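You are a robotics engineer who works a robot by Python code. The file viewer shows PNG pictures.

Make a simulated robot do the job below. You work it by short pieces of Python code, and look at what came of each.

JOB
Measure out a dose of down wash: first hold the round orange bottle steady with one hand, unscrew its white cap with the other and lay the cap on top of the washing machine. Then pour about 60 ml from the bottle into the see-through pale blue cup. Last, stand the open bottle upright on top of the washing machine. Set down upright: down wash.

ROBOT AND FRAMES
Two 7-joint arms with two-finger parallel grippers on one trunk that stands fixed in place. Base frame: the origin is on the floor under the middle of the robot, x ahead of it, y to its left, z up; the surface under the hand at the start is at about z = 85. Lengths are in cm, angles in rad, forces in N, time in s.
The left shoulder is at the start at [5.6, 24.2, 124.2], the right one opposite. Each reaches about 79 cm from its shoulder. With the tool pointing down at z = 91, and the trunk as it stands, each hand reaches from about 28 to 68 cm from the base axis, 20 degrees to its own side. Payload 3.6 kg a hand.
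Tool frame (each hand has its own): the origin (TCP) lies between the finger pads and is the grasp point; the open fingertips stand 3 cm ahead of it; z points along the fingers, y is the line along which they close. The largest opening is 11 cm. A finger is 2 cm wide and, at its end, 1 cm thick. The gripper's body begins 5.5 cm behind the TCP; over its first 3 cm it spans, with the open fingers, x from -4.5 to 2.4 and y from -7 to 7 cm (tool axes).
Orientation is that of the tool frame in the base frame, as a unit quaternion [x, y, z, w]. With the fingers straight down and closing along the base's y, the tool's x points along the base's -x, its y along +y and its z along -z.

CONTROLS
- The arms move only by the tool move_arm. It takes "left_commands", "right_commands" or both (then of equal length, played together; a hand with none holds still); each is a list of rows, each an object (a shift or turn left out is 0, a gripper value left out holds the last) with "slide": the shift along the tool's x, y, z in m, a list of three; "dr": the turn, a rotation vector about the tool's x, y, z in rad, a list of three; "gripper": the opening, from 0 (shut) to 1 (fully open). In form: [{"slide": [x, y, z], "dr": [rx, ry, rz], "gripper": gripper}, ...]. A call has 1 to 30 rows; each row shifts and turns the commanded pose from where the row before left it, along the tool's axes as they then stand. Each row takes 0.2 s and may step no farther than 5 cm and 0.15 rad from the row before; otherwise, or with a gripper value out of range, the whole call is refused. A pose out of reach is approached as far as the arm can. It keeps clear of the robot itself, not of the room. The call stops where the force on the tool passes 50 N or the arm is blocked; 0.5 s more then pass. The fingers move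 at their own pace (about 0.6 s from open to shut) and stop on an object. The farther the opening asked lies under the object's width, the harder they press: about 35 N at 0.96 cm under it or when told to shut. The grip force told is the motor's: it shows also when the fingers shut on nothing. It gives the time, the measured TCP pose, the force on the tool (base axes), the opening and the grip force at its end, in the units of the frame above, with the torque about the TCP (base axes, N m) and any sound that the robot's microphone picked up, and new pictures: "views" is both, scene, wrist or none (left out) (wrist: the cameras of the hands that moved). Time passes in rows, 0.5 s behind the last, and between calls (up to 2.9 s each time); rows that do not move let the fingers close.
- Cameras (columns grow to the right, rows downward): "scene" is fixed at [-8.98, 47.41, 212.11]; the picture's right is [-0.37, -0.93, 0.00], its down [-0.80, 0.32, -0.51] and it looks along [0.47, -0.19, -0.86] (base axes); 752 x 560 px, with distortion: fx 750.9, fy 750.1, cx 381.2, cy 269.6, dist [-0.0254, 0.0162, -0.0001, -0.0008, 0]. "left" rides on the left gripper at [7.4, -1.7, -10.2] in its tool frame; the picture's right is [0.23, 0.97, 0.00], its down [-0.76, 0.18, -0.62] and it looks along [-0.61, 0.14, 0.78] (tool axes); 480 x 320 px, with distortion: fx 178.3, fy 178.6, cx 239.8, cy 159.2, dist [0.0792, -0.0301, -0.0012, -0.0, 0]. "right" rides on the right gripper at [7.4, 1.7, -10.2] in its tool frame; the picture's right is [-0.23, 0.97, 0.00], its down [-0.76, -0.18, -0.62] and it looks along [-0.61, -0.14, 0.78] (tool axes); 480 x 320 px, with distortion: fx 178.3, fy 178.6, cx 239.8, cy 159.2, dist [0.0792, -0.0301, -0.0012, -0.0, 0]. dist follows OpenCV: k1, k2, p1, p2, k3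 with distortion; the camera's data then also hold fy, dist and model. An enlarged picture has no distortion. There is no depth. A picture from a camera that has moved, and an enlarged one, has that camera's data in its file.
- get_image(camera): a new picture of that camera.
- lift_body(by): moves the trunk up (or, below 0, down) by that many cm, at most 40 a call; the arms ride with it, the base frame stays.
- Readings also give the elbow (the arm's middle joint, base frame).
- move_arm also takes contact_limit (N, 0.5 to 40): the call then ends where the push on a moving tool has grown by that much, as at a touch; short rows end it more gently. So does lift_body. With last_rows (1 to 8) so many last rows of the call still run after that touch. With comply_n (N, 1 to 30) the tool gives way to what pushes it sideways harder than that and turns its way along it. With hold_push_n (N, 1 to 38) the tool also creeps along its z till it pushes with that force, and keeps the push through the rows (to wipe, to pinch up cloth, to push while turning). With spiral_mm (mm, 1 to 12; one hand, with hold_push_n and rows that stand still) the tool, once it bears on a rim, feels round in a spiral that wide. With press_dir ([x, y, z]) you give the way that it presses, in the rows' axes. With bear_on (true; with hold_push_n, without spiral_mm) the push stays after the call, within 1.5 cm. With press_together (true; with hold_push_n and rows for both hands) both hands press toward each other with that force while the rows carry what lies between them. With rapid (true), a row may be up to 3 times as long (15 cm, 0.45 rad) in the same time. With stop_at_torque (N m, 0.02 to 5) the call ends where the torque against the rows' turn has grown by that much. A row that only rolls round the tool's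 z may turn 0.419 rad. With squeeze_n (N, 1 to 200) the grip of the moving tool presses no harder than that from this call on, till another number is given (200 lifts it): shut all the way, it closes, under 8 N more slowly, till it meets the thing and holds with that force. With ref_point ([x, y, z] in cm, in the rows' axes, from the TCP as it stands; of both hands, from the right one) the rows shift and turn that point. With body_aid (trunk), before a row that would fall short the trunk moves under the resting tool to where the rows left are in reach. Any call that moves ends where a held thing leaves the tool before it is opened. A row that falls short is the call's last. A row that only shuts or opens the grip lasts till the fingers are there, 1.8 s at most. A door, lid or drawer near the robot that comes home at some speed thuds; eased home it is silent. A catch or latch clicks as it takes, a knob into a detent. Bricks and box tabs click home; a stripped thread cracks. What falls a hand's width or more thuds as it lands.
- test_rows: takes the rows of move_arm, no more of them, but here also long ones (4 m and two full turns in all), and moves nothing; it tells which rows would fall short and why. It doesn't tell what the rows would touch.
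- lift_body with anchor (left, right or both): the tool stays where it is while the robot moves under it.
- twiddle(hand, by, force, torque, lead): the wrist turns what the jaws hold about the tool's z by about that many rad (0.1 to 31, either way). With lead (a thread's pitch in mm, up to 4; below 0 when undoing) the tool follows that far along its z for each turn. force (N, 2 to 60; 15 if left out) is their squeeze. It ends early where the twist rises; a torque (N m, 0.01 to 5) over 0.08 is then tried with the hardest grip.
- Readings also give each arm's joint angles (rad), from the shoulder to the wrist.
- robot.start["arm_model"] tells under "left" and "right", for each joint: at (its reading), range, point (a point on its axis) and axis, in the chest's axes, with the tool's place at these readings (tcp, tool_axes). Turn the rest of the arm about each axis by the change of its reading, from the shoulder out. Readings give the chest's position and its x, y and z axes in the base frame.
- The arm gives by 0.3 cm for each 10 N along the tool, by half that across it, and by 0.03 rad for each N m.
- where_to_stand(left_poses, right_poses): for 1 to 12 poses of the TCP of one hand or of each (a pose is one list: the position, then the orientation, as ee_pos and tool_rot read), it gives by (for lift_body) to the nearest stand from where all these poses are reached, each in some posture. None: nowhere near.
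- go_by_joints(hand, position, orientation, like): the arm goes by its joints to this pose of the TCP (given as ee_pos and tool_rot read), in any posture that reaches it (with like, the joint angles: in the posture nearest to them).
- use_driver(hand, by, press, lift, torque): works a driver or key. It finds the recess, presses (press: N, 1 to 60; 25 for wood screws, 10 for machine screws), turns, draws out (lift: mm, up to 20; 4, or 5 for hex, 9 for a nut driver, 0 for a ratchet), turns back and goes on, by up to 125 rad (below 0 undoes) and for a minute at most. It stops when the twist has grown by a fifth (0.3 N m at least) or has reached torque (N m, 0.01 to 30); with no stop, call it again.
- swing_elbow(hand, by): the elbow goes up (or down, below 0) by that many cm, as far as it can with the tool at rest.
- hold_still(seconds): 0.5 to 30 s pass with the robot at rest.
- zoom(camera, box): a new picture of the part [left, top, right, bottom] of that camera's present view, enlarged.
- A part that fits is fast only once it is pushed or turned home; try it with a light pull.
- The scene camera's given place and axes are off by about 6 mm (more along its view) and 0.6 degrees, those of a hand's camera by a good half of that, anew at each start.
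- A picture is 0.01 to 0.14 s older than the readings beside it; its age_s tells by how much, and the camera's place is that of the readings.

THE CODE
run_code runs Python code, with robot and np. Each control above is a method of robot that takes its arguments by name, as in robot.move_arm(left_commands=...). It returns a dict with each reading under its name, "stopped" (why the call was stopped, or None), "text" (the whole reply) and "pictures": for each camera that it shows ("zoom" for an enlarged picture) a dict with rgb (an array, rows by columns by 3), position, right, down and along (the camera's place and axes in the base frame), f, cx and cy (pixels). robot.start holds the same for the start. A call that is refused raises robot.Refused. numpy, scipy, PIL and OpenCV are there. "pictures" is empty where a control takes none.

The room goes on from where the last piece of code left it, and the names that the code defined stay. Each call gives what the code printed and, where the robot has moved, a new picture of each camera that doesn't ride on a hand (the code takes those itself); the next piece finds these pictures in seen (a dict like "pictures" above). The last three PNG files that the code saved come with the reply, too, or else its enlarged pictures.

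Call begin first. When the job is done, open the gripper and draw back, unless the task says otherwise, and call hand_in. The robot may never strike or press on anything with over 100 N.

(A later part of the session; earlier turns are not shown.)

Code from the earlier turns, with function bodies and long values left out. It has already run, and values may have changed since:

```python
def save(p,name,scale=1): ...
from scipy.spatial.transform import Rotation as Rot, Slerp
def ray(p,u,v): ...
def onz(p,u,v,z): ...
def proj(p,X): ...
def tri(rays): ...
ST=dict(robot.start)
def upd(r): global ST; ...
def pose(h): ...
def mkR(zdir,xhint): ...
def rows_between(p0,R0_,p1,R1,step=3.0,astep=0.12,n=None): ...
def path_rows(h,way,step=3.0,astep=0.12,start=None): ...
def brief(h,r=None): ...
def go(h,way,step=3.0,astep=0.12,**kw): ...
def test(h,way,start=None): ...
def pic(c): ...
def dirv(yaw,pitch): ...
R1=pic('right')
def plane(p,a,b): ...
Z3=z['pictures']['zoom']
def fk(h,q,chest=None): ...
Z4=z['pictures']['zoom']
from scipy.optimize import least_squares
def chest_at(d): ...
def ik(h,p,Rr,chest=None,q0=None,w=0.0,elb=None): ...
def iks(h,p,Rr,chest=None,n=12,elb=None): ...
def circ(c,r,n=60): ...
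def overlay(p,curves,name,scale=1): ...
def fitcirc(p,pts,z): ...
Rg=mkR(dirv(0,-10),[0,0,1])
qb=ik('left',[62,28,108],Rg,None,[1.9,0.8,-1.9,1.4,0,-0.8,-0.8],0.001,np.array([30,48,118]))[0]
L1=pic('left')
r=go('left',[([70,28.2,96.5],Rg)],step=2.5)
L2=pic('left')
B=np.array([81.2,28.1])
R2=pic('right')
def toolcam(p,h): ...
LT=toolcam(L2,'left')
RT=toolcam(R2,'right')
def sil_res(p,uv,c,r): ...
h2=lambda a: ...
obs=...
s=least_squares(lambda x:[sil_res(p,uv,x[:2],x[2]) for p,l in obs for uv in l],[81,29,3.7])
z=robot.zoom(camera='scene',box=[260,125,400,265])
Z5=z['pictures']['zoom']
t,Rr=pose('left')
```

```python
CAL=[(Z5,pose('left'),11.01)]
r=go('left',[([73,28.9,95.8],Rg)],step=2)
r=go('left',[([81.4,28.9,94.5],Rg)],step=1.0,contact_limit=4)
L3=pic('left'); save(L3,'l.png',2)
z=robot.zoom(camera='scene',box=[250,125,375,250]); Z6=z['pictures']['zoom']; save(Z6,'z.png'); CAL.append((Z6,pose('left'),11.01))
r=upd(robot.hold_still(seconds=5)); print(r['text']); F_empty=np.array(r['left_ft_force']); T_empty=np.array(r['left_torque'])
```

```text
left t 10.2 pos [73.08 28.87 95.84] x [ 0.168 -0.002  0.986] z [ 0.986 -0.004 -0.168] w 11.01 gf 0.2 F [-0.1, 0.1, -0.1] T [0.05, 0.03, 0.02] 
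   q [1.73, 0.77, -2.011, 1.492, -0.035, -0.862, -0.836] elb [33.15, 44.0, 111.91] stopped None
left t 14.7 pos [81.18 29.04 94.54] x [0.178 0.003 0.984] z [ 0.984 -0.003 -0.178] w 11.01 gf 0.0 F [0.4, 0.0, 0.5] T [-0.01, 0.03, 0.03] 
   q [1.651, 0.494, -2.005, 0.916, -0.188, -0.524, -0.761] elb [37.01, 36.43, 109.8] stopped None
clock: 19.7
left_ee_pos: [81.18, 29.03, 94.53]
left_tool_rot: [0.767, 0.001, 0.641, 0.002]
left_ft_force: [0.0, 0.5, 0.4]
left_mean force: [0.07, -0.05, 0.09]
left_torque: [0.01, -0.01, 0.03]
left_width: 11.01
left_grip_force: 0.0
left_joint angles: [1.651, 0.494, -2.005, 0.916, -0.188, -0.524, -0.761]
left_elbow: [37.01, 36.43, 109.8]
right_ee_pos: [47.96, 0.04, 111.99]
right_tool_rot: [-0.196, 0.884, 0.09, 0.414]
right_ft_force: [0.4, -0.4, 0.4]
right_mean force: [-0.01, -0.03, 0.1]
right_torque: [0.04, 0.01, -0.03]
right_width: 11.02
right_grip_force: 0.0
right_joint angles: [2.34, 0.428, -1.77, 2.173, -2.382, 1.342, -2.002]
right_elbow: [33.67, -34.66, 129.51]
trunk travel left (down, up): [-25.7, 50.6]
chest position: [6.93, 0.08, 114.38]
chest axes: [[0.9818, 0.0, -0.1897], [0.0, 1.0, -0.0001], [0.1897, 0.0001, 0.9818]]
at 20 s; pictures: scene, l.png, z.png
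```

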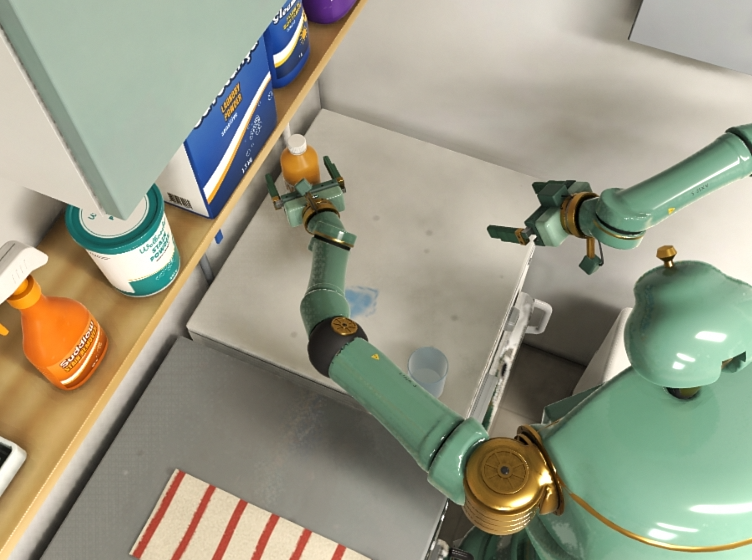

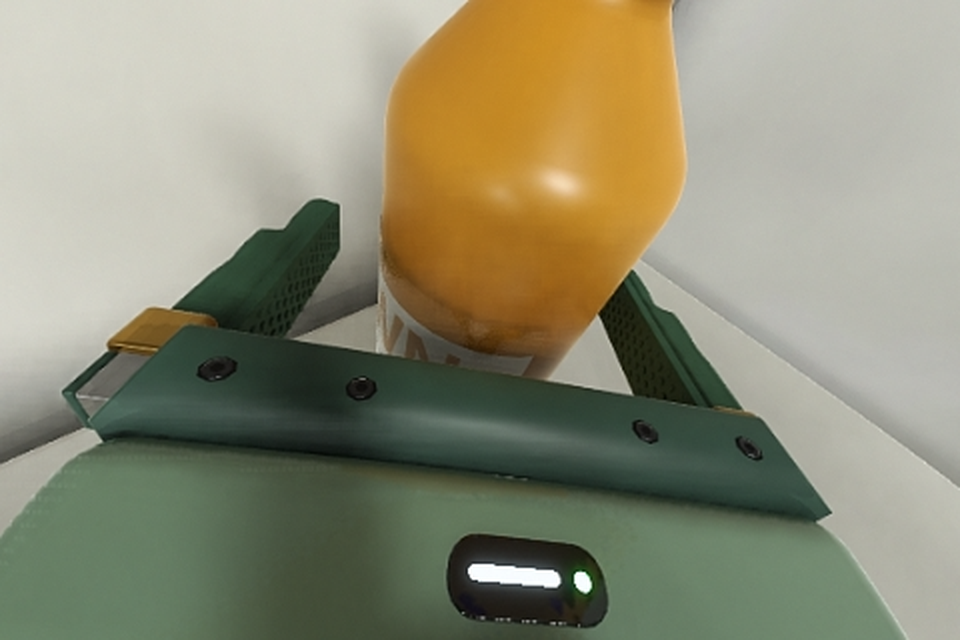

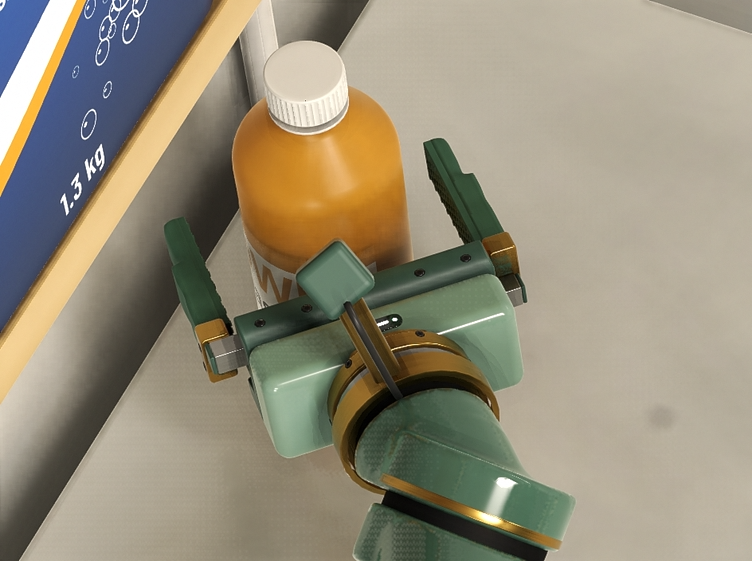

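```python
obs3=[(L3,h2([(386,120),(382,220),(378,320),(677,205),(620,285),(560,362)]))]
for ob in (obs3,obs3+obs[:1]):
  for rr in (3.6,3.7):
    s=least_squares(lambda x:[sil_res(p,uv,x[:2],rr) for p,l in ob for uv in l],[81,29]); print(rr,s.x,s.fun)
F_empty=np.array(ST['left_mean force'])
```

```text
3.6 [81.962 28.946] [-0.05  -0.001  0.05   0.006  0.046 -0.054]
3.7 [82.218 28.894] [-0.052 -0.001  0.052  0.007  0.047 -0.055]
3.6 [81.91  29.063] [-0.175 -0.126 -0.075  0.075  0.113  0.015 -0.004  0.09   0.116 -0.103
 -0.122 -0.12 ]
3.7 [82.204 29.031] [-0.189 -0.138 -0.085  0.112  0.152  0.051 -0.032  0.063  0.09  -0.173
 -0.193 -0.191]
at 20 s; pictures: none, as the robot has not moved
```

```python
r=go('left',[([81.9,28.75,94.5],Rg)],step=0.5)
r=upd(robot.move_arm(left_commands=[{'gripper':0.76},{'gripper':0.76}])); brief('left',r)
r=upd(robot.move_arm(left_commands=[{'gripper':0.0},{},{}],squeeze_n=8)); brief('left',r)
r=upd(robot.move_arm(left_commands=[{'gripper':0.0},{},{},{}],squeeze_n=200)); brief('left',r); print(r['left_mean force'])
GP=pose('left')
L4=pic('left'); save(L4,'l.png',2)
z=robot.zoom(camera='scene',box=[250,125,375,250]); Z7=z['pictures']['zoom']; save(Z7,'z.png')
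```

```text
left t 20.6 pos [82.   28.77 94.52] x [ 0.176 -0.004  0.984] z [ 0.984  0.005 -0.176] w 11.01 gf 0.1 F [-0.6, -0.3, -0.1] T [0.03, 0.02, 0.02] 
   q [1.642, 0.457, -2.005, 0.857, -0.185, -0.508, -0.768] elb [37.62, 35.64, 109.25] stopped None
left t 21.3 pos [81.98 28.72 94.5 ] x [ 0.171 -0.002  0.985] z [ 0.985  0.006 -0.17 ] w 8.39 gf 0.1 F [0.4, -0.5, -0.6] T [-0.02, -0.03, -0.01] 
   q [1.641, 0.457, -2.0, 0.859, -0.192, -0.511, -0.761] elb [37.62, 35.64, 109.25] stopped None
left t 23.5 pos [81.98 28.78 94.54] x [ 0.173 -0.002  0.985] z [ 0.985  0.006 -0.173] w 7.06 gf 5.6 F [0.7, -0.3, 1.1] T [0.0, -0.01, -0.02] 
   q [1.642, 0.459, -2.002, 0.859, -0.188, -0.51, -0.766] elb [37.62, 35.64, 109.25] stopped None
left t 24.4 pos [81.98 28.79 94.54] x [ 0.175 -0.003  0.985] z [ 0.985  0.003 -0.175] w 7.04 gf 34.2 F [0.8, -1.8, 3.2] T [-0.05, 0.01, 0.0] 
   q [1.641, 0.459, -2.002, 0.857, -0.19, -0.508, -0.764] elb [37.62, 35.64, 109.25] stopped None
[0.59, -0.31, 1.85]
at 24 s; pictures: scene, l.png, z.png
```

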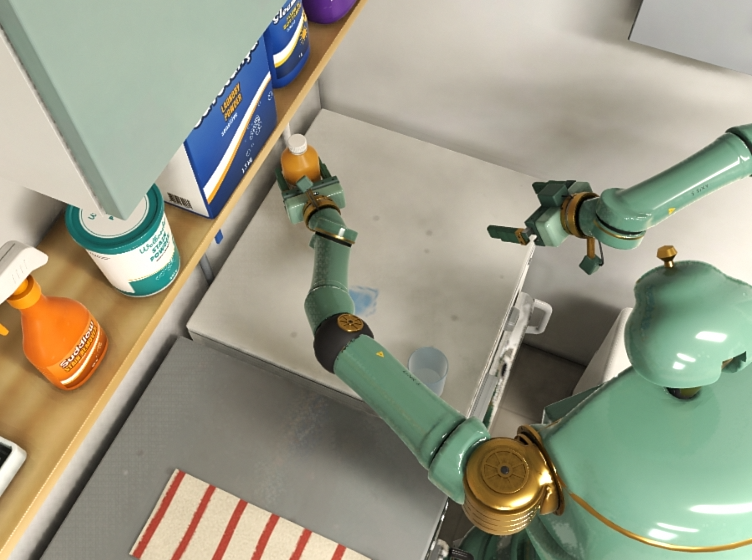

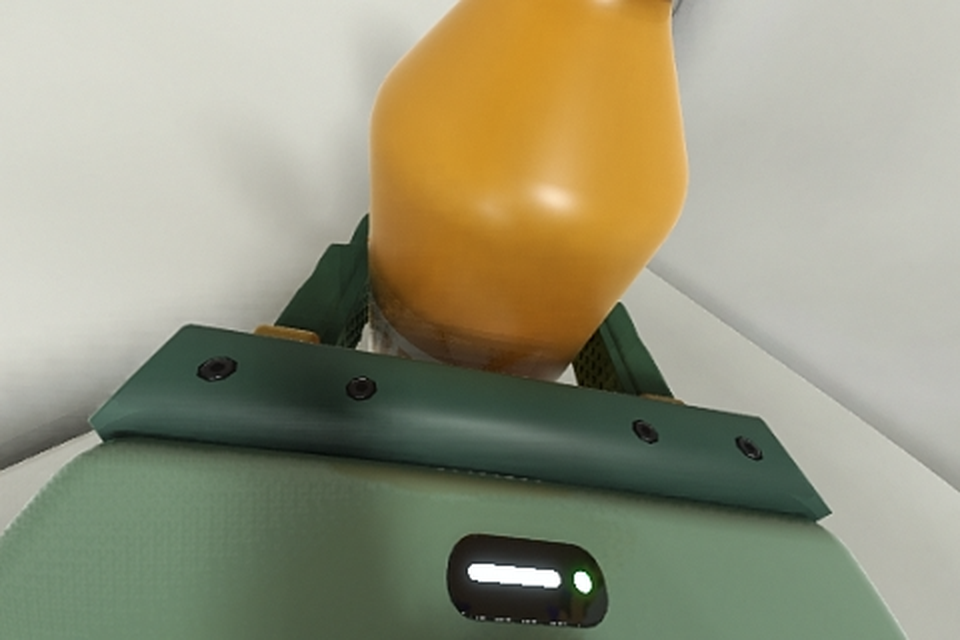

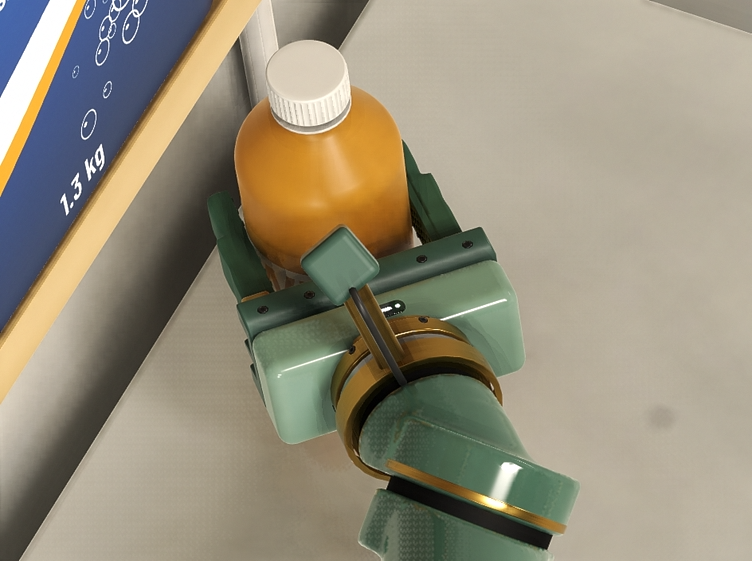

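```python
r=go('left',[([81.5,28.75,97.5],Rg)],step=1)
r=go('left',[([70,27,98],Rg)],step=2)
r=upd(robot.hold_still(seconds=5)); print(r['left_mean force'],r['left_torque'])
def RG(yaw): return mkR(dirv(yaw,-10),[0,0,1])
def RD(yaw): return mkR([0,0,-1],-dirv(yaw,0))
test('left',[([62,18,98],RG(-40)),([53,6,98],RG(-75)),([53,6,94.5],RG(-75))])
test('right',[([46,-10,118],RD(25)),([53,6,116],RD(25)),([53,6,104],RD(25))])
q=np.array(ST['left_joint angles'])
for P,y in (([62,18,98],-40),([53,6,98],-75),([53,6,94.5],-75)):
    q,e,pts=ik('left',P,RG(y),None,q,0.01); print(q,e,pts[3],pts[5])
q=np.array(ST['right_joint angles'])
for P,y in (([46,-10,118],25),([53,6,116],25),([53,6,104],25)):
    q,e,pts=ik('right',P,RD(y),None,q,0.01); print(q,e,pts[3],pts[5])
```

```text
left t 25.5 pos [81.64 28.81 97.37] x [ 0.166 -0.     0.986] z [ 0.986 -0.003 -0.166] w 7.12 gf 0.0 F [0.1, -0.2, -0.1] T [0.0, -0.02, -0.04] 
   q [1.716, 0.51, -2.023, 0.969, -0.096, -0.534, -0.834] elb [37.47, 37.17, 111.5] stopped None
left t 27.4 pos [70.15 26.74 98.13] x [ 0.178 -0.     0.984] z [ 0.984 -0.003 -0.178] w 6.93 gf 35.7 F [0.3, -0.2, -2.0] T [0.02, 0.01, 0.04] 
   q [1.81, 0.808, -2.046, 1.684, 0.11, -1.009, -0.874] elb [32.34, 44.88, 113.69] stopped None
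[0.0, -0.05, -3.0] [-0.02, -0.05, -0.02]
every row is in reach
right hand would fall short: row 3, 4, 5, 6, 7 (row 3: joint 7 at its end (1 is at the shoulder); short by 1.2 cm and 0.087 rad; another posture of the arm reaches the last pose; with body_aid the robot looks for a place from which the rows are in reach)
[ 1.739  0.977 -1.96   1.829 -0.906 -0.318 -0.576] 9.610704290946821e-05 [ 28.509  48.585 112.548] [ 47.67   30.035 101.287]
[ 1.291  0.853 -1.367  1.826 -0.741  0.424 -1.422] 2.45941211427669e-05 [ 29.332  45.854 104.344] [ 48.16   24.077 101.283]
[ 1.184  0.822 -1.323  1.77  -0.733  0.452 -1.535] 2.8788899034862316e-06 [ 28.774  45.166 101.971] [48.159 24.076 97.783]
[ 2.497  0.465 -1.802  1.694 -1.571  1.92  -2.972] 1.9441746663228825 [ 30.909 -35.545 133.168] [ 44.294 -10.081 136.344]
[ 2.354 -0.04  -1.804  1.125 -1.57   1.843 -2.972] 3.195245692143457 [ 34.991 -20.013 130.87 ] [ 49.856   4.622 133.998]
[ 2.17  -0.082 -1.909  1.139 -1.57   1.704 -2.972] 0.4394332612129686 [ 37.568 -18.812 125.453] [ 52.526   5.835 122.916]
at 32 s; pictures: scene
```

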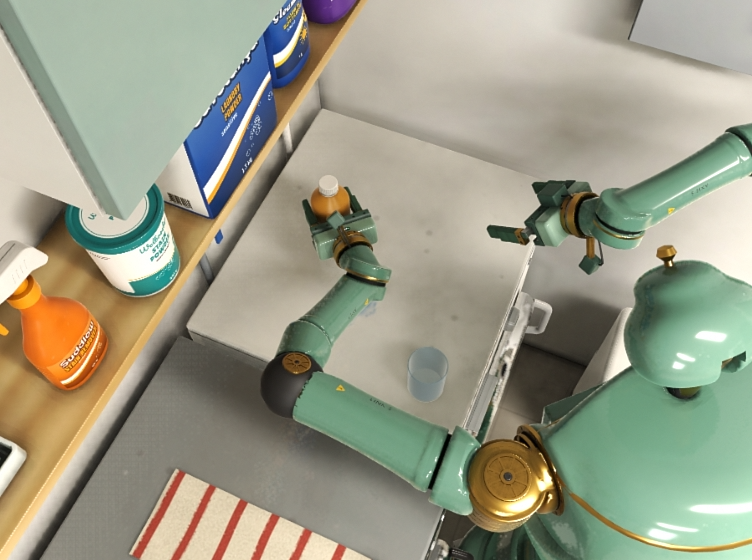

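```python
print(r['text'])
L5=pic('left'); save(L5,'l.png',2)
z=robot.zoom(camera='scene',box=[275,160,400,285]); Z8=z['pictures']['zoom']; save(Z8,'z.png')
z=robot.zoom(camera='right',box=[260,20,420,150]); Z9=z['pictures']['zoom']; save(Z9,'r.png')
```

```text
clock: 32.4
left_ee_pos: [70.19, 26.74, 98.13]
left_tool_rot: [0.767, -0.001, 0.642, 0.001]
left_ft_force: [0.3, -0.6, -3.3]
left_mean force: [0.0, -0.05, -3.0]
left_torque: [-0.02, -0.05, -0.02]
left_width: 6.93
left_grip_force: 34.7
left_joint angles: [1.81, 0.808, -2.046, 1.682, 0.108, -1.007, -0.874]
left_elbow: [32.34, 44.88, 113.69]
right_ee_pos: [48.05, 0.03, 112.02]
right_tool_rot: [-0.196, 0.885, 0.091, 0.412]
right_ft_force: [0.0, -0.4, 0.2]
right_mean force: [0.05, -0.2, 0.0]
right_torque: [0.02, 0.0, -0.02]
right_width: 11.02
right_grip_force: 0.1
right_joint angles: [2.339, 0.428, -1.77, 2.173, -2.384, 1.342, -2.0]
right_elbow: [33.67, -34.66, 129.51]
trunk travel left (down, up): [-25.7, 50.6]
chest position: [6.94, 0.09, 114.42]
chest axes: [[0.9819, 0.0, -0.1895], [0.0, 1.0, -0.0002], [0.1895, 0.0002, 0.9819]]
at 32 s; pictures: l.png, z.png, r.png
```

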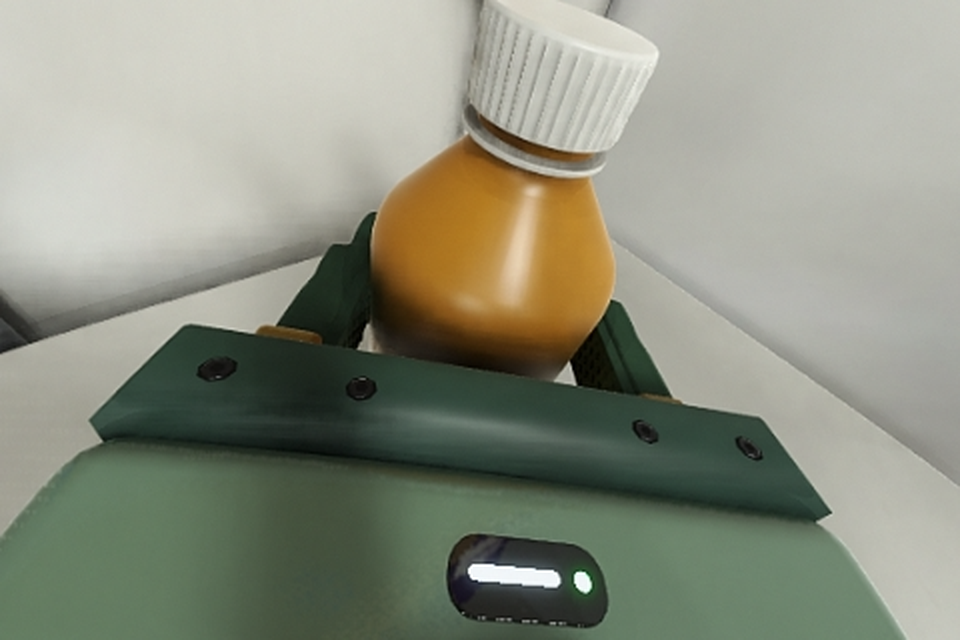

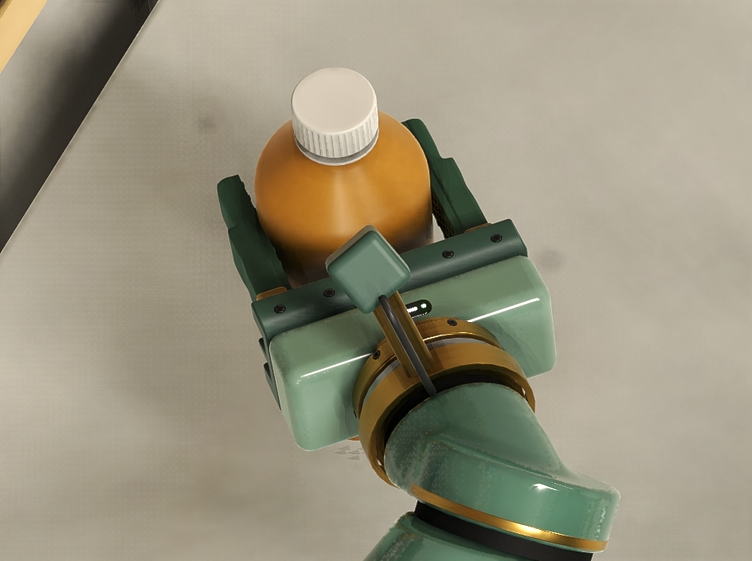

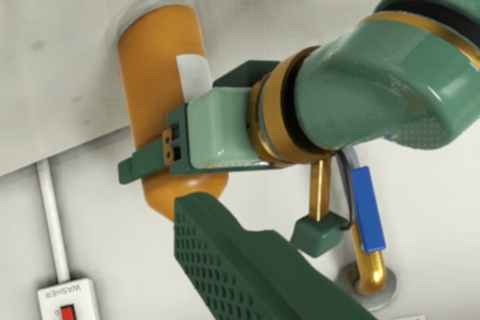

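```python
def go(h,way,step=3.0,astep=0.12,g=None,quiet=False,**kw):
    rows=path_rows(h,way,step,astep)
    if g is not None:
        for x in rows: x['gripper']=g
    for i in range(0,len(rows),30):
        r=upd(robot.move_arm(**{h+'_commands':rows[i:i+30]},**kw))
        if r['stopped']: break
    if not quiet or r['stopped']: brief(h,r)
    extra(r)
    return r
KNOWN=('clock','left_','right_','trunk','chest')
def extra(r):
    for ln in r['text'].split('\n'):
        if not ln.startswith(KNOWN): print('  !',ln)
# bottle axis check from cap and base
print('cap',tri([ray(L5,575/2,22/2),ray(Z8,334-18,100)]))
r=go('left',[([70.15,26.75,96.6],Rg)],step=0.15,g=0.0,contact_limit=3.5)
r=upd(robot.hold_still(seconds=1)); print(r['left_mean force'],r['left_torque'],r['left_grip_force'])
```

```text
cap (array([ 69.826,  26.791, 106.025]), [np.float64(0.07955767864305356), np.float64(0.07955767864304668)])
left t 34.3 pos [69.9 27.  97.4] x [0.175 0.    0.985] z [ 0.985  0.    -0.175] w 6.93 gf 34.8 F [0.3, -0.7, 0.1] T [-0.02, -0.06, 0.0] 
   q [1.789, 0.808, -2.04, 1.676, 0.082, -1.009, -0.857] elb [32.18, 44.91, 113.28] stopped stopped in row 7 (left hand): the force on the tool changed by as much as was asked; the commanded pose now lies on the row's line, as far along as the tool got
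  ! left joints allow a turn about the tool's z of: [2.618, -6.283]
  ! stopped in row 7 (left hand): the force on the tool changed by as much as was asked; the commanded pose now lies on the row's line, as far along as the tool got
[0.12, 0.12, -1.09] [-0.1, -0.06, -0.03] 35.0
at 35 s; pictures: scene
```

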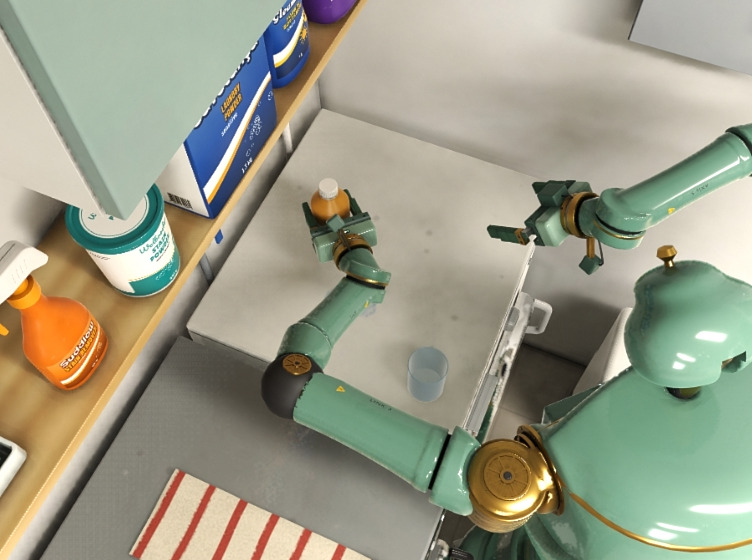

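```python
r=upd(robot.move_arm(left_commands=[{'gripper':0.62},{'gripper':0.66},{'gripper':0.72},{'gripper':0.8},{'gripper':0.85},{'gripper':0.85}])); brief('left',r)
L6=pic('left'); save(L6,'l0.png',2)
p,_=pose('left')
r=go('left',[([p[0],p[1],94.2],Rg)],step=0.8,g=0.85)
L7=pic('left'); save(L7,'l.png',2)
z=robot.zoom(camera='scene',box=[275,160,400,285]); Z8=z['pictures']['zoom']; save(Z8,'z.png')
```

```text
left t 37.2 pos [70.02 26.86 97.28] x [0.178 0.002 0.984] z [ 0.984  0.01  -0.178] w 9.36 gf 0.0 F [-0.5, 0.4, -0.4] T [0.03, -0.01, 0.02] 
   q [1.787, 0.805, -2.037, 1.676, 0.098, -1.021, -0.862] elb [32.3, 44.83, 113.36] stopped None
left t 38.4 pos [69.92 26.77 94.33] x [ 0.176 -0.     0.984] z [ 0.984 -0.003 -0.176] w 9.36 gf 0.0 F [-0.7, -0.5, 0.1] T [0.01, -0.02, 0.02] 
   q [1.707, 0.784, -2.026, 1.625, 0.009, -1.014, -0.805] elb [32.68, 44.38, 111.63] stopped None
  ! left joints allow a turn about the tool's z of: [2.618, -6.283]
at 38 s; pictures: scene, l0.png, l.png, z.png
```

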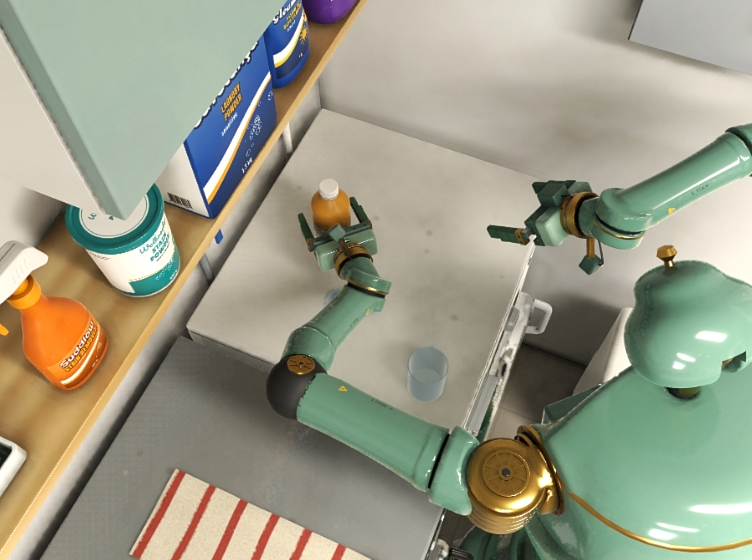

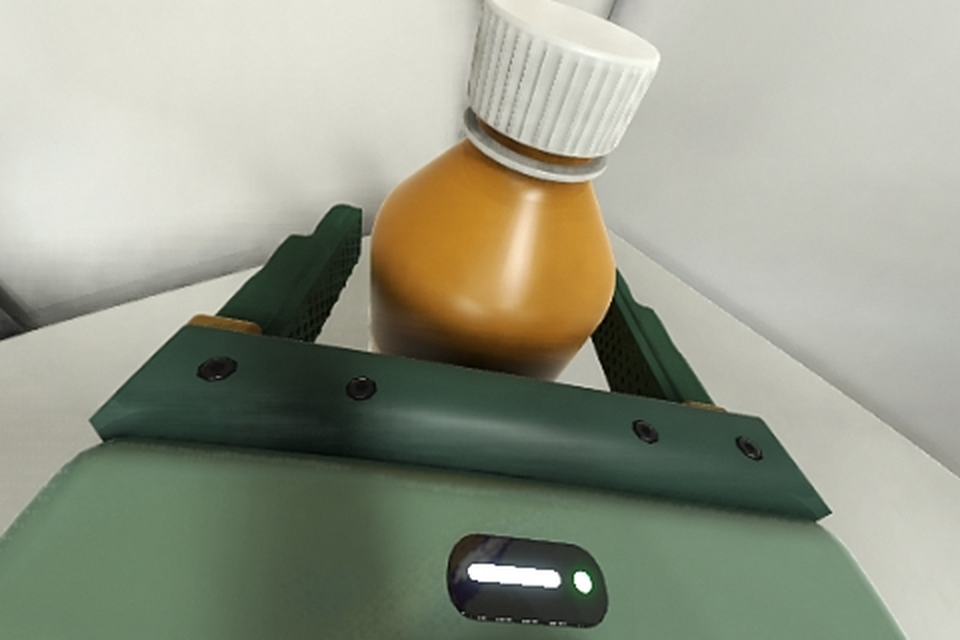

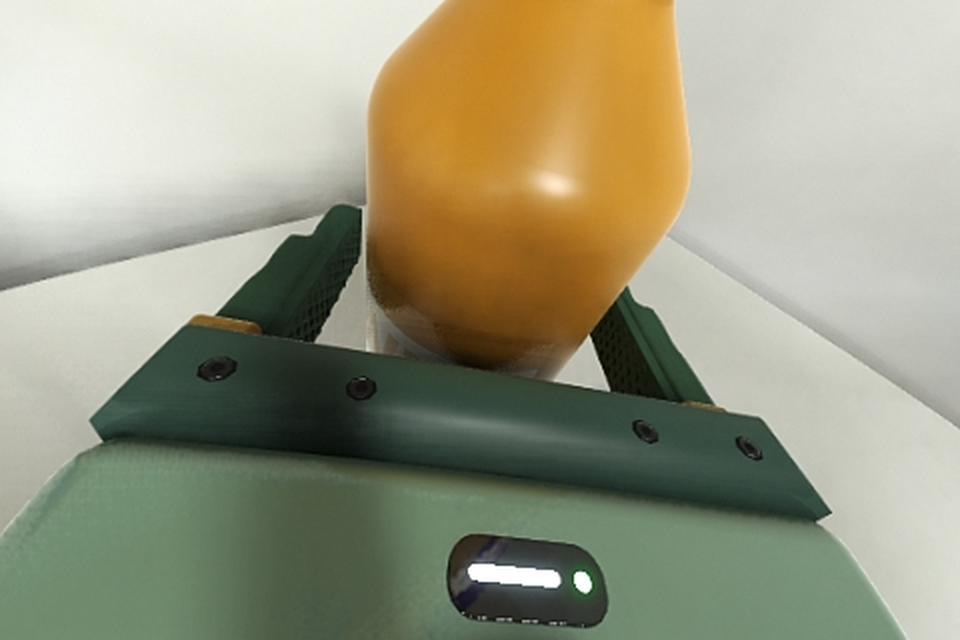

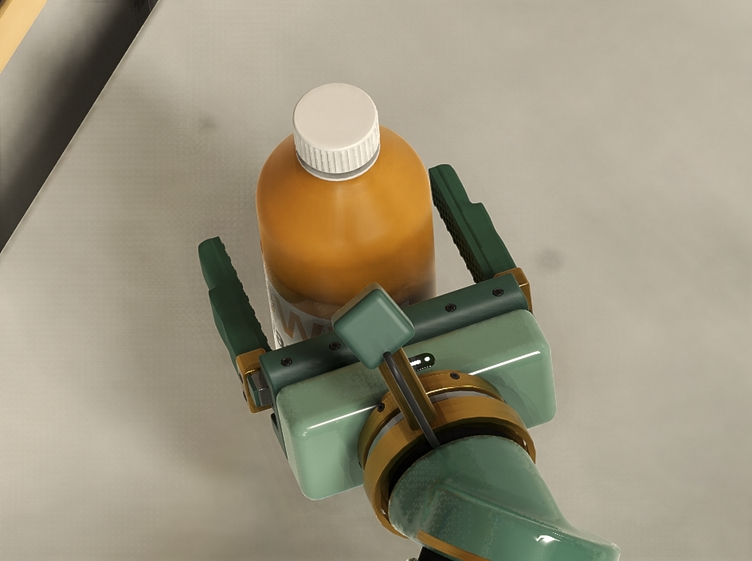

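```python
r=upd(robot.move_arm(left_commands=[{'gripper':g} for g in (0.76,0.7,0.65,0.6,0.5,0.0,0.0)])); brief('left',r)
for i in range(2):
    r=upd(robot.move_arm(left_commands=[{'gripper':0.0}]*3)); print(r['left_width'],r['left_grip_force'])
r=upd(robot.hold_still(seconds=1)); print(r['left_width'],r['left_grip_force'],r['left_mean force'])
GP=pose('left')
if ST['left_grip_force']>25:
    r=go('left',[(GP[0]+[0,0,3],GP[1])],step=0.7,g=0.0)
    r=upd(robot.hold_still(seconds=4)); print(r['left_width'],r['left_grip_force'],r['left_mean force'])
L8=pic('left'); save(L8,'l.png',2)
```

```text
left t 40.6 pos [69.92 26.81 94.32] x [ 0.168 -0.002  0.986] z [ 0.986 -0.01  -0.168] w 6.89 gf 34.8 F [0.1, 0.0, 0.8] T [-0.08, -0.01, 0.0] 
   q [1.7, 0.787, -2.023, 1.621, -0.017, -1.009, -0.796] elb [32.37, 44.59, 111.42] stopped None
6.89 34.8
6.89 34.8
6.89 34.6 [0.39, 0.0, -0.07]
left t 44.3 pos [70.01 26.94 97.45] x [ 0.173 -0.004  0.985] z [ 0.985 -0.011 -0.173] w 6.89 gf 34.8 F [-0.1, 0.0, -2.2] T [-0.01, -0.02, -0.04] 
   q [1.77, 0.817, -2.018, 1.676, 0.066, -0.997, -0.873] elb [31.61, 44.91, 113.16] stopped None
  ! left joints allow a turn about the tool's z of: [2.618, -6.283]
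6.89 34.9 [-0.09, -0.05, -2.92]
at 48 s; pictures: scene, l.png
```

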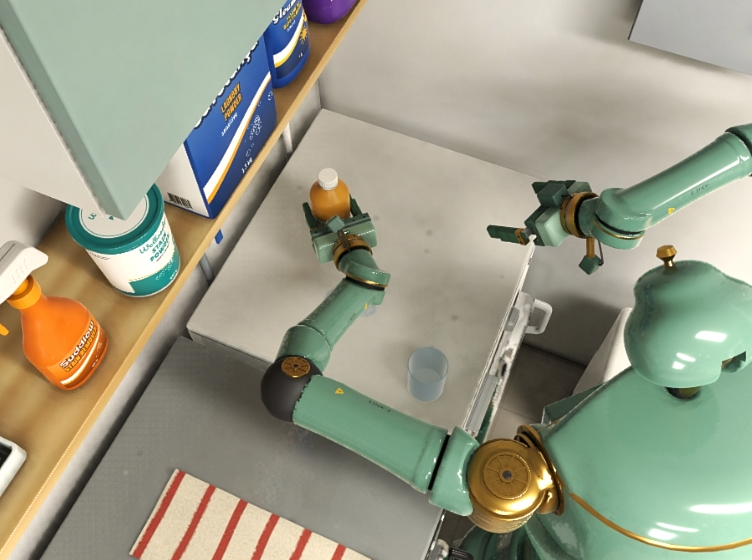

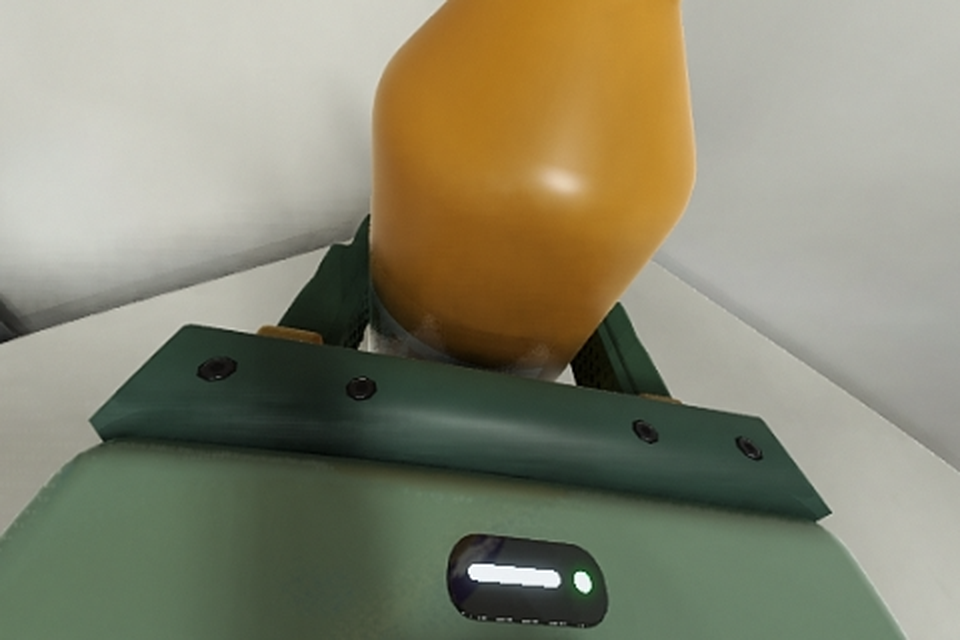

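```python
test('right',[([46,-8,120],RD(-20)),([50,-2,120],RD(-60)),([54,6,114],RD(-60)),([54,6,104],RD(-60))])
r=go('right',[([46,-7,120],RD(-20))],step=2.5)
# bottle frame relative to the left tool (upright when gripped)
RB=GP[1].inv()
def RGy(yaw): return Rot.from_rotvec([0,0,np.radians(yaw)])*GP[1]
r=go('left',[([63,19,98.5],RGy(-40))],step=1.5,astep=0.08,g=0.0)
```

```text
every row is in reach
right t 51.4 pos [ 45.76  -7.08 120.19] x [-0.939  0.343 -0.002] z [ 0.002 -0.    -1.   ] w 11.02 gf 0.0 F [-0.1, 0.4, -0.6] T [-0.02, 0.0, -0.01] 
   q [2.505, 0.34, -1.775, 1.504, -1.587, 2.075, -2.363] elb [31.61, -31.87, 133.98] stopped None
  ! right joints allow a turn about the tool's z of: [5.411, -0.524]
left t 53.6 pos [63.36 19.11 98.45] x [ 0.129 -0.114  0.985] z [ 0.749 -0.64  -0.172] w 6.89 gf 34.1 F [0.0, 0.0, -3.6] T [0.02, 0.02, -0.01] 
   q [1.613, 1.0, -1.759, 1.775, -0.983, -0.176, -0.63] elb [27.81, 48.89, 110.14] stopped None
  ! left joints allow a turn about the tool's z of: [2.967, -6.283]
at 54 s; pictures: scene
```

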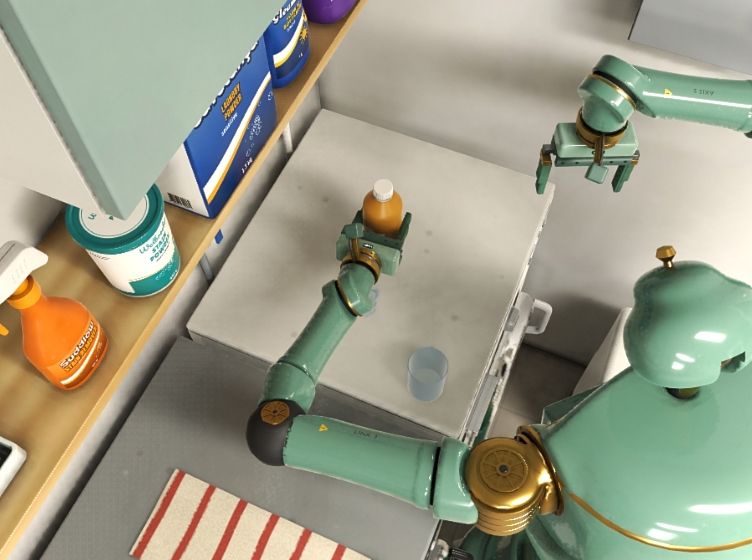

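```python
r=upd(robot.swing_elbow(hand='left',by=8)); brief('left',r); extra(r)
def Rpour(yaw,tilt):
    # tool yaw; bottle mouth tips to the tool's right
    return Rot.from_rotvec(dirv(yaw,0)*np.radians(tilt))*RGy(yaw)
q=np.array(ST['left_joint angles'])
for P,y in (([58,12,98],-60),([54,6,98],-85),([54,6,94.3],-85)):
    q,e,pts=ik('left',P,RGy(y),None,q,0.003,np.array([30,45,120])); print(q,round(e,2),pts[3],pts[5])
qh=q.copy()
CUP=np.array([35.45,22.0])
for d in (-10,0):
  for y in (-50,-70,-90):
    q=qh.copy(); print('d',d,'yaw',y)
    for tl in (0,50,100):
        m=Rpour(y,tl).apply(RB.apply([0,0,10.5]))
        P=np.array([*CUP,99 if tl>80 else 108])-m-dirv(y-90,0)*(1 if tl>80 else 9 if tl==0 else 4)
        q,e,pts=ik('left',P,Rpour(y,tl),chest_at(d),q,0.003,np.array([25,50,120+d])); print('  ',tl,P,q,round(e,2),pts[3],pts[5])
```

```text
left t 55.0 pos [63.11 18.92 98.47] x [ 0.128 -0.11   0.986] z [ 0.751 -0.638 -0.169] w 6.89 gf 35.2 F [-0.4, -0.7, -3.7] T [0.02, 0.0, -0.02] 
   q [2.049, 0.843, -2.398, 1.768, -1.101, -0.545, -0.056] elb [30.66, 46.28, 118.43] stopped None
[ 2.042  0.763 -2.411  1.781 -1.648 -0.597  0.41 ] 0.0 [ 32.252  44.375 118.688] [ 48.802  28.318 101.183]
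[ 1.922  0.659 -2.245  1.616 -2.328 -0.813  1.069] 0.0 [ 34.705  41.532 116.532] [ 52.553  24.676 101.188]
[ 1.856  0.616 -2.286  1.554 -2.25  -0.863  0.979] 0.0 [ 35.501  40.44  114.777] [52.553 24.676 97.489]
d -10 yaw -50
   0 [42.344 27.785 97.5  ] [-0.205  1.92  -0.379  2.243 -1.79  -0.755  0.306] 0.01 [ 14.817  53.871 122.087] [ 30.458  42.256 100.673]
   50 [ 44.676  29.741 101.251] [ 0.13   1.855 -0.559  2.266 -1.722 -0.626 -0.614] 0.01 [ 11.501  54.567 121.311] [ 30.874  42.605 103.431]
   100 [ 44.137  29.29  100.823] [-0.234  1.942 -0.383  2.275 -1.414 -1.016 -1.597] 0.01 [ 15.303  53.653 122.498] [ 29.684  41.609 100.446]
d -10 yaw -70
   0 [43.907 25.078 97.5  ] [ 2.208  1.416 -2.536  2.015 -2.727 -0.777  1.174] 0.01 [ 15.468  54.764 114.821] [ 37.685  42.741 100.682]
   50 [ 46.767  26.119 101.251] [ 2.31   1.448 -2.536  2.033 -2.666 -0.667  0.288] 0.01 [ 14.535  54.954 115.003] [ 38.194  42.928 103.441]
   100 [ 46.107  25.879 100.823] [ 2.204  1.444 -2.536  2.05  -2.33  -0.754 -0.903] 0.01 [ 14.695  54.933 114.421] [ 36.739  42.399 100.456]
d -10 yaw -90
   0 [44.45 22.   97.5 ] [ 1.791  1.231 -2.054  1.802 -2.832 -1.144  1.461] 0.0 [ 21.495  52.746 113.253] [ 44.639  40.729 100.684]
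   50 [ 47.493  22.    101.251] [ 1.74   1.259 -1.896  1.817 -2.832 -1.022  0.629] 0.0 [ 20.797  53.042 113.027] [ 45.181  40.729 103.442]
   100 [ 46.79   22.    100.823] [ 1.705  1.268 -1.958  1.838 -2.606 -1.042 -0.46 ] 0.0 [ 20.411  53.174 112.46 ] [ 43.633  40.73  100.461]
d 0 yaw -50
   0 [42.344 27.785 97.5  ] [ 1.749  1.313 -2.536  1.948 -1.908 -0.759  0.287] 0.01 [ 15.417  53.935 122.48 ] [ 30.458  42.256 100.675]
   50 [ 44.676  29.741 101.251] [ 1.855  1.387 -2.536  1.998 -1.783 -0.698 -0.673] 0.01 [ 13.332  54.565 123.112] [ 30.874  42.605 103.431]
   100 [ 44.137  29.29  100.823] [ 1.733  1.316 -2.536  1.977 -1.563 -0.988 -1.614] 0.01 [ 15.293  53.966 122.32 ] [ 29.685  41.609 100.449]
d 0 yaw -70
   0 [43.907 25.078 97.5  ] [ 1.76   1.099 -2.536  1.711 -2.215 -1.008  0.752] 0.0 [ 21.485  51.238 123.122] [ 37.683  42.743 100.682]
   50 [ 46.767  26.119 101.251] [ 1.849  1.146 -2.536  1.757 -2.111 -0.939 -0.164] 0.0 [ 20.267  51.931 124.313] [ 38.194  42.93  103.439]
   100 [ 46.107  25.879 100.823] [ 1.753  1.117 -2.536  1.746 -1.883 -1.119 -1.156] 0.0 [ 20.996  51.512 122.981] [ 36.737  42.401 100.457]
d 0 yaw -90
   0 [44.45 22.   97.5 ] [ 1.536  0.984 -2.182  1.474 -2.579 -1.272  1.184] 0.0 [ 24.542  48.857 119.874] [ 44.638  40.729 100.687]
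   50 [ 47.493  22.    101.251] [ 1.568  1.026 -2.121  1.52  -2.533 -1.166  0.311] 0.0 [ 23.712  49.599 120.721] [ 45.181  40.73  103.444]
   100 [ 46.79   22.    100.823] [ 1.559  0.997 -2.228  1.513 -2.263 -1.28  -0.718] 0.0 [ 24.237  49.147 120.238] [ 43.632  40.731 100.462]
at 55 s; pictures: scene
```

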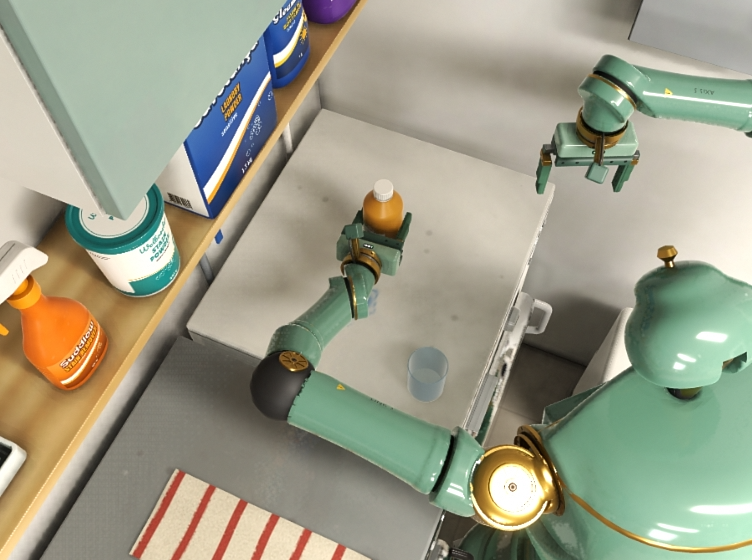

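```python
r=go('left',[([58,12,98.5],RGy(-60))],step=1.5,astep=0.07,g=0.0)
r=go('left',[([54,6,97],RGy(-82))],step=1.5,astep=0.07,g=0.0)
r=go('left',[([54,6,95],RGy(-82))],step=0.7,astep=0.07,g=0.0)
r=go('left',[([54,6,93.5],RGy(-82))],step=0.15,g=0.0,contact_limit=4)
r=upd(robot.hold_still(seconds=1)); print(r['left_mean force'],r['left_torque'],r['left_grip_force'])
```

```text
left t 56.7 pos [57.96 12.16 98.47] x [ 0.083 -0.143  0.986] z [ 0.488 -0.857 -0.165] w 6.89 gf 34.3 F [-0.2, -0.3, -3.5] T [-0.02, -0.02, -0.04] 
   q [1.953, 0.843, -2.246, 1.796, -1.82, -0.466, 0.449] elb [31.13, 45.78, 116.48] stopped None
  ! left joints allow a turn about the tool's z of: [4.189, -2.443]
left t 58.4 pos [54.09  5.92 96.83] x [ 0.018 -0.172  0.985] z [ 0.122 -0.977 -0.172] w 6.89 gf 34.8 F [-0.4, 0.4, -4.3] T [-0.01, 0.0, -0.01] 
   q [1.939, 0.637, -2.311, 1.637, -2.189, -0.785, 0.927] elb [35.04, 40.95, 117.26] stopped None
  ! left joints allow a turn about the tool's z of: [4.363, -2.094]
left t 59.5 pos [54.    5.94 95.13] x [ 0.023 -0.162  0.986] z [ 0.134 -0.977 -0.164] w 6.89 gf 34.0 F [0.2, 0.3, -3.2] T [-0.03, 0.03, 0.02] 
   q [1.878, 0.658, -2.269, 1.635, -2.218, -0.766, 0.906] elb [34.79, 41.65, 114.96] stopped None
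  ! left joints allow a turn about the tool's z of: [4.189, -2.094]
left t 61.6 pos [53.76  6.07 94.24] x [ 0.023 -0.163  0.986] z [ 0.123 -0.979 -0.165] w 6.89 gf 34.4 F [0.7, 0.5, -2.0] T [0.03, 0.02, 0.0] 
   q [1.859, 0.648, -2.271, 1.614, -2.222, -0.787, 0.908] elb [35.22, 41.09, 114.6] stopped stopped in row 8 (left hand): the force on the tool changed by as much as was asked; the commanded pose now lies on the row's line, as far along as the tool got
  ! left joints allow a turn about the tool's z of: [4.189, -2.094]
  ! stopped in row 8 (left hand): the force on the tool changed by as much as was asked; the commanded pose now lies on the row's line, as far along as the tool got
[0.05, 0.14, -1.53] [0.05, 0.04, 0.02] 34.8
at 63 s; pictures: scene
```

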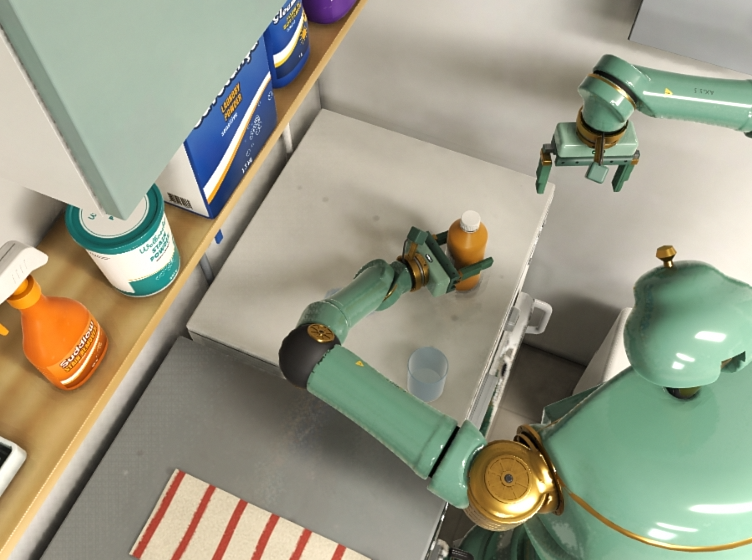

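```python
r=go('left',[(pose('left')[0]+[0,0,-0.1],None)],g=0.0,quiet=True)
zc=robot.zoom(camera='scene',box=[405,190,530,315]); Z10=zc['pictures']['zoom']; save(Z10,'z.png'); LP=pose('left')
r=go('right',[([53.8,6,116],RD(-45))],step=2,astep=0.08,g=0.6)
r=go('right',[([53.8,6,111.5],RD(-45))],step=1.5,astep=0.08,g=0.6)
R3=pic('right'); overlay(R3,[circ([LP[0][0],LP[0][1],105.2],1.65)],'r.png',2)
```

```text
! left joints allow a turn about the tool's z of: [4.189, -2.269]
right t 65.1 pos [ 53.56   5.88 115.98] x [-0.705  0.709 -0.003] z [ 0.001 -0.003 -1.   ] w 6.64 gf 0.0 F [0.0, 0.5, 0.3] T [-0.04, -0.03, 0.0] 
   q [2.328, -0.204, -1.874, 0.752, -1.623, 2.117, -2.164] elb [34.88, -15.26, 129.29] stopped None
  ! right joints allow a turn about the tool's z of: [5.236, -0.698]
right t 66.1 pos [ 53.83   6.12 111.79] x [-0.708  0.706 -0.002] z [ 0.002 -0.001 -1.   ] w 6.64 gf 0.0 F [-0.7, 0.1, -0.4] T [-0.01, -0.01, -0.01] 
   q [2.251, -0.161, -1.85, 0.876, -1.634, 1.988, -2.028] elb [35.92, -16.34, 127.66] stopped None
  ! right joints allow a turn about the tool's z of: [5.061, -0.873]
at 66 s; pictures: scene, z.png, r.png
```

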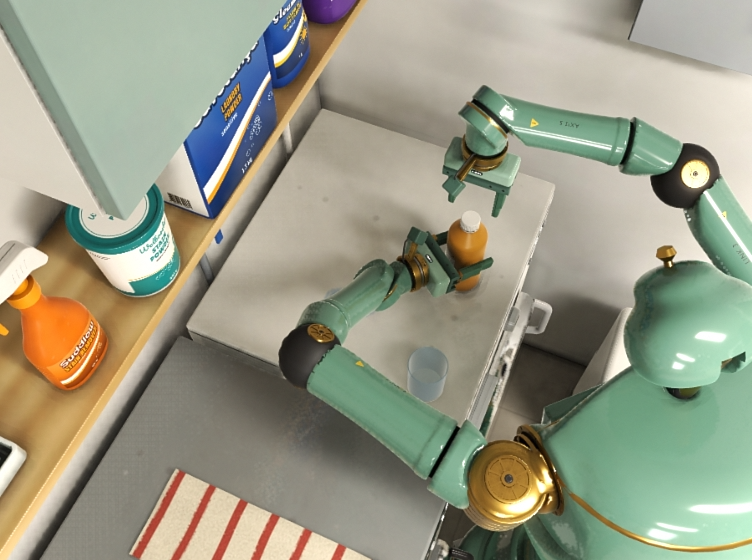

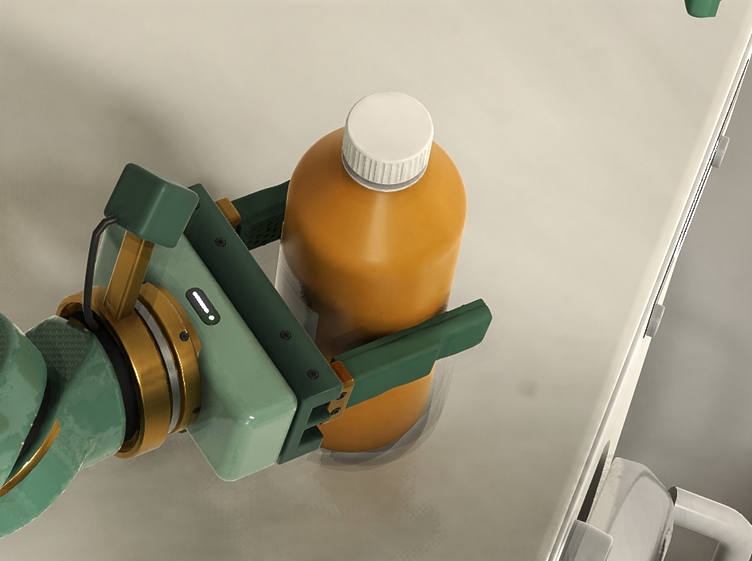

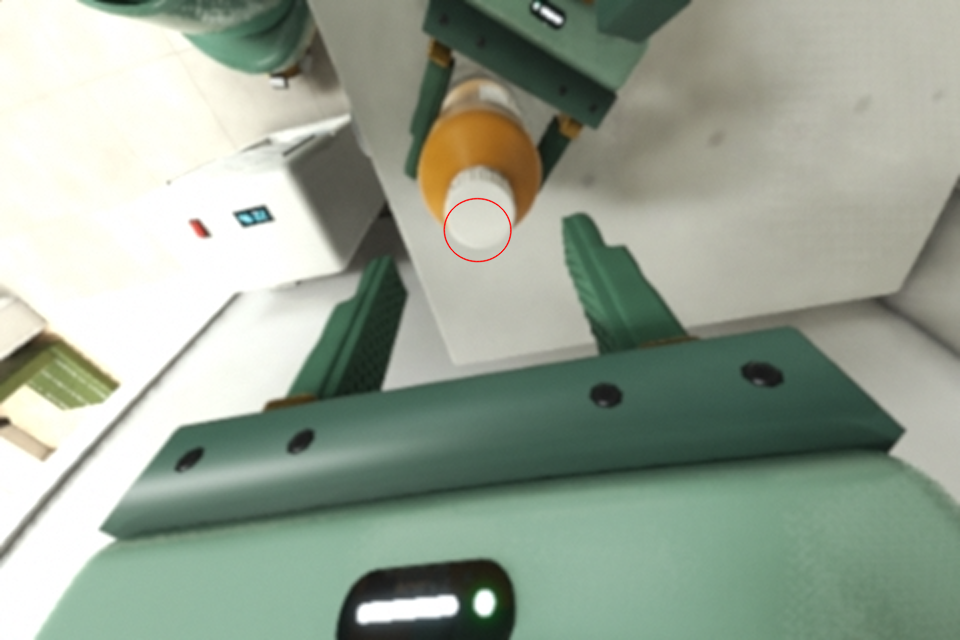

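```python
Z11=robot.zoom(camera='scene',box=[430,165,530,258])['pictures']['zoom']; RP=pose('right')
t,Rr=RP; w=ST['right_width']/2
overlay(Z11,[t+Rr.apply([[-.88,s_*w,0],[-.88,s_*w,3],[.88,s_*w,3],[.88,s_*w,0]]) for s_ in(1,-1)],'z.png',1.5)
Z12=robot.zoom(camera='right',box=[170,60,320,160])['pictures']['zoom']
overlay(Z12,[t+Rr.apply([[-.88,s_*w,0],[-.88,s_*w,3],[.88,s_*w,3],[.88,s_*w,0]]) for s_ in(1,-1)],'r.png',2)
```

```text
at 66 s; pictures: z.png, r.png
```

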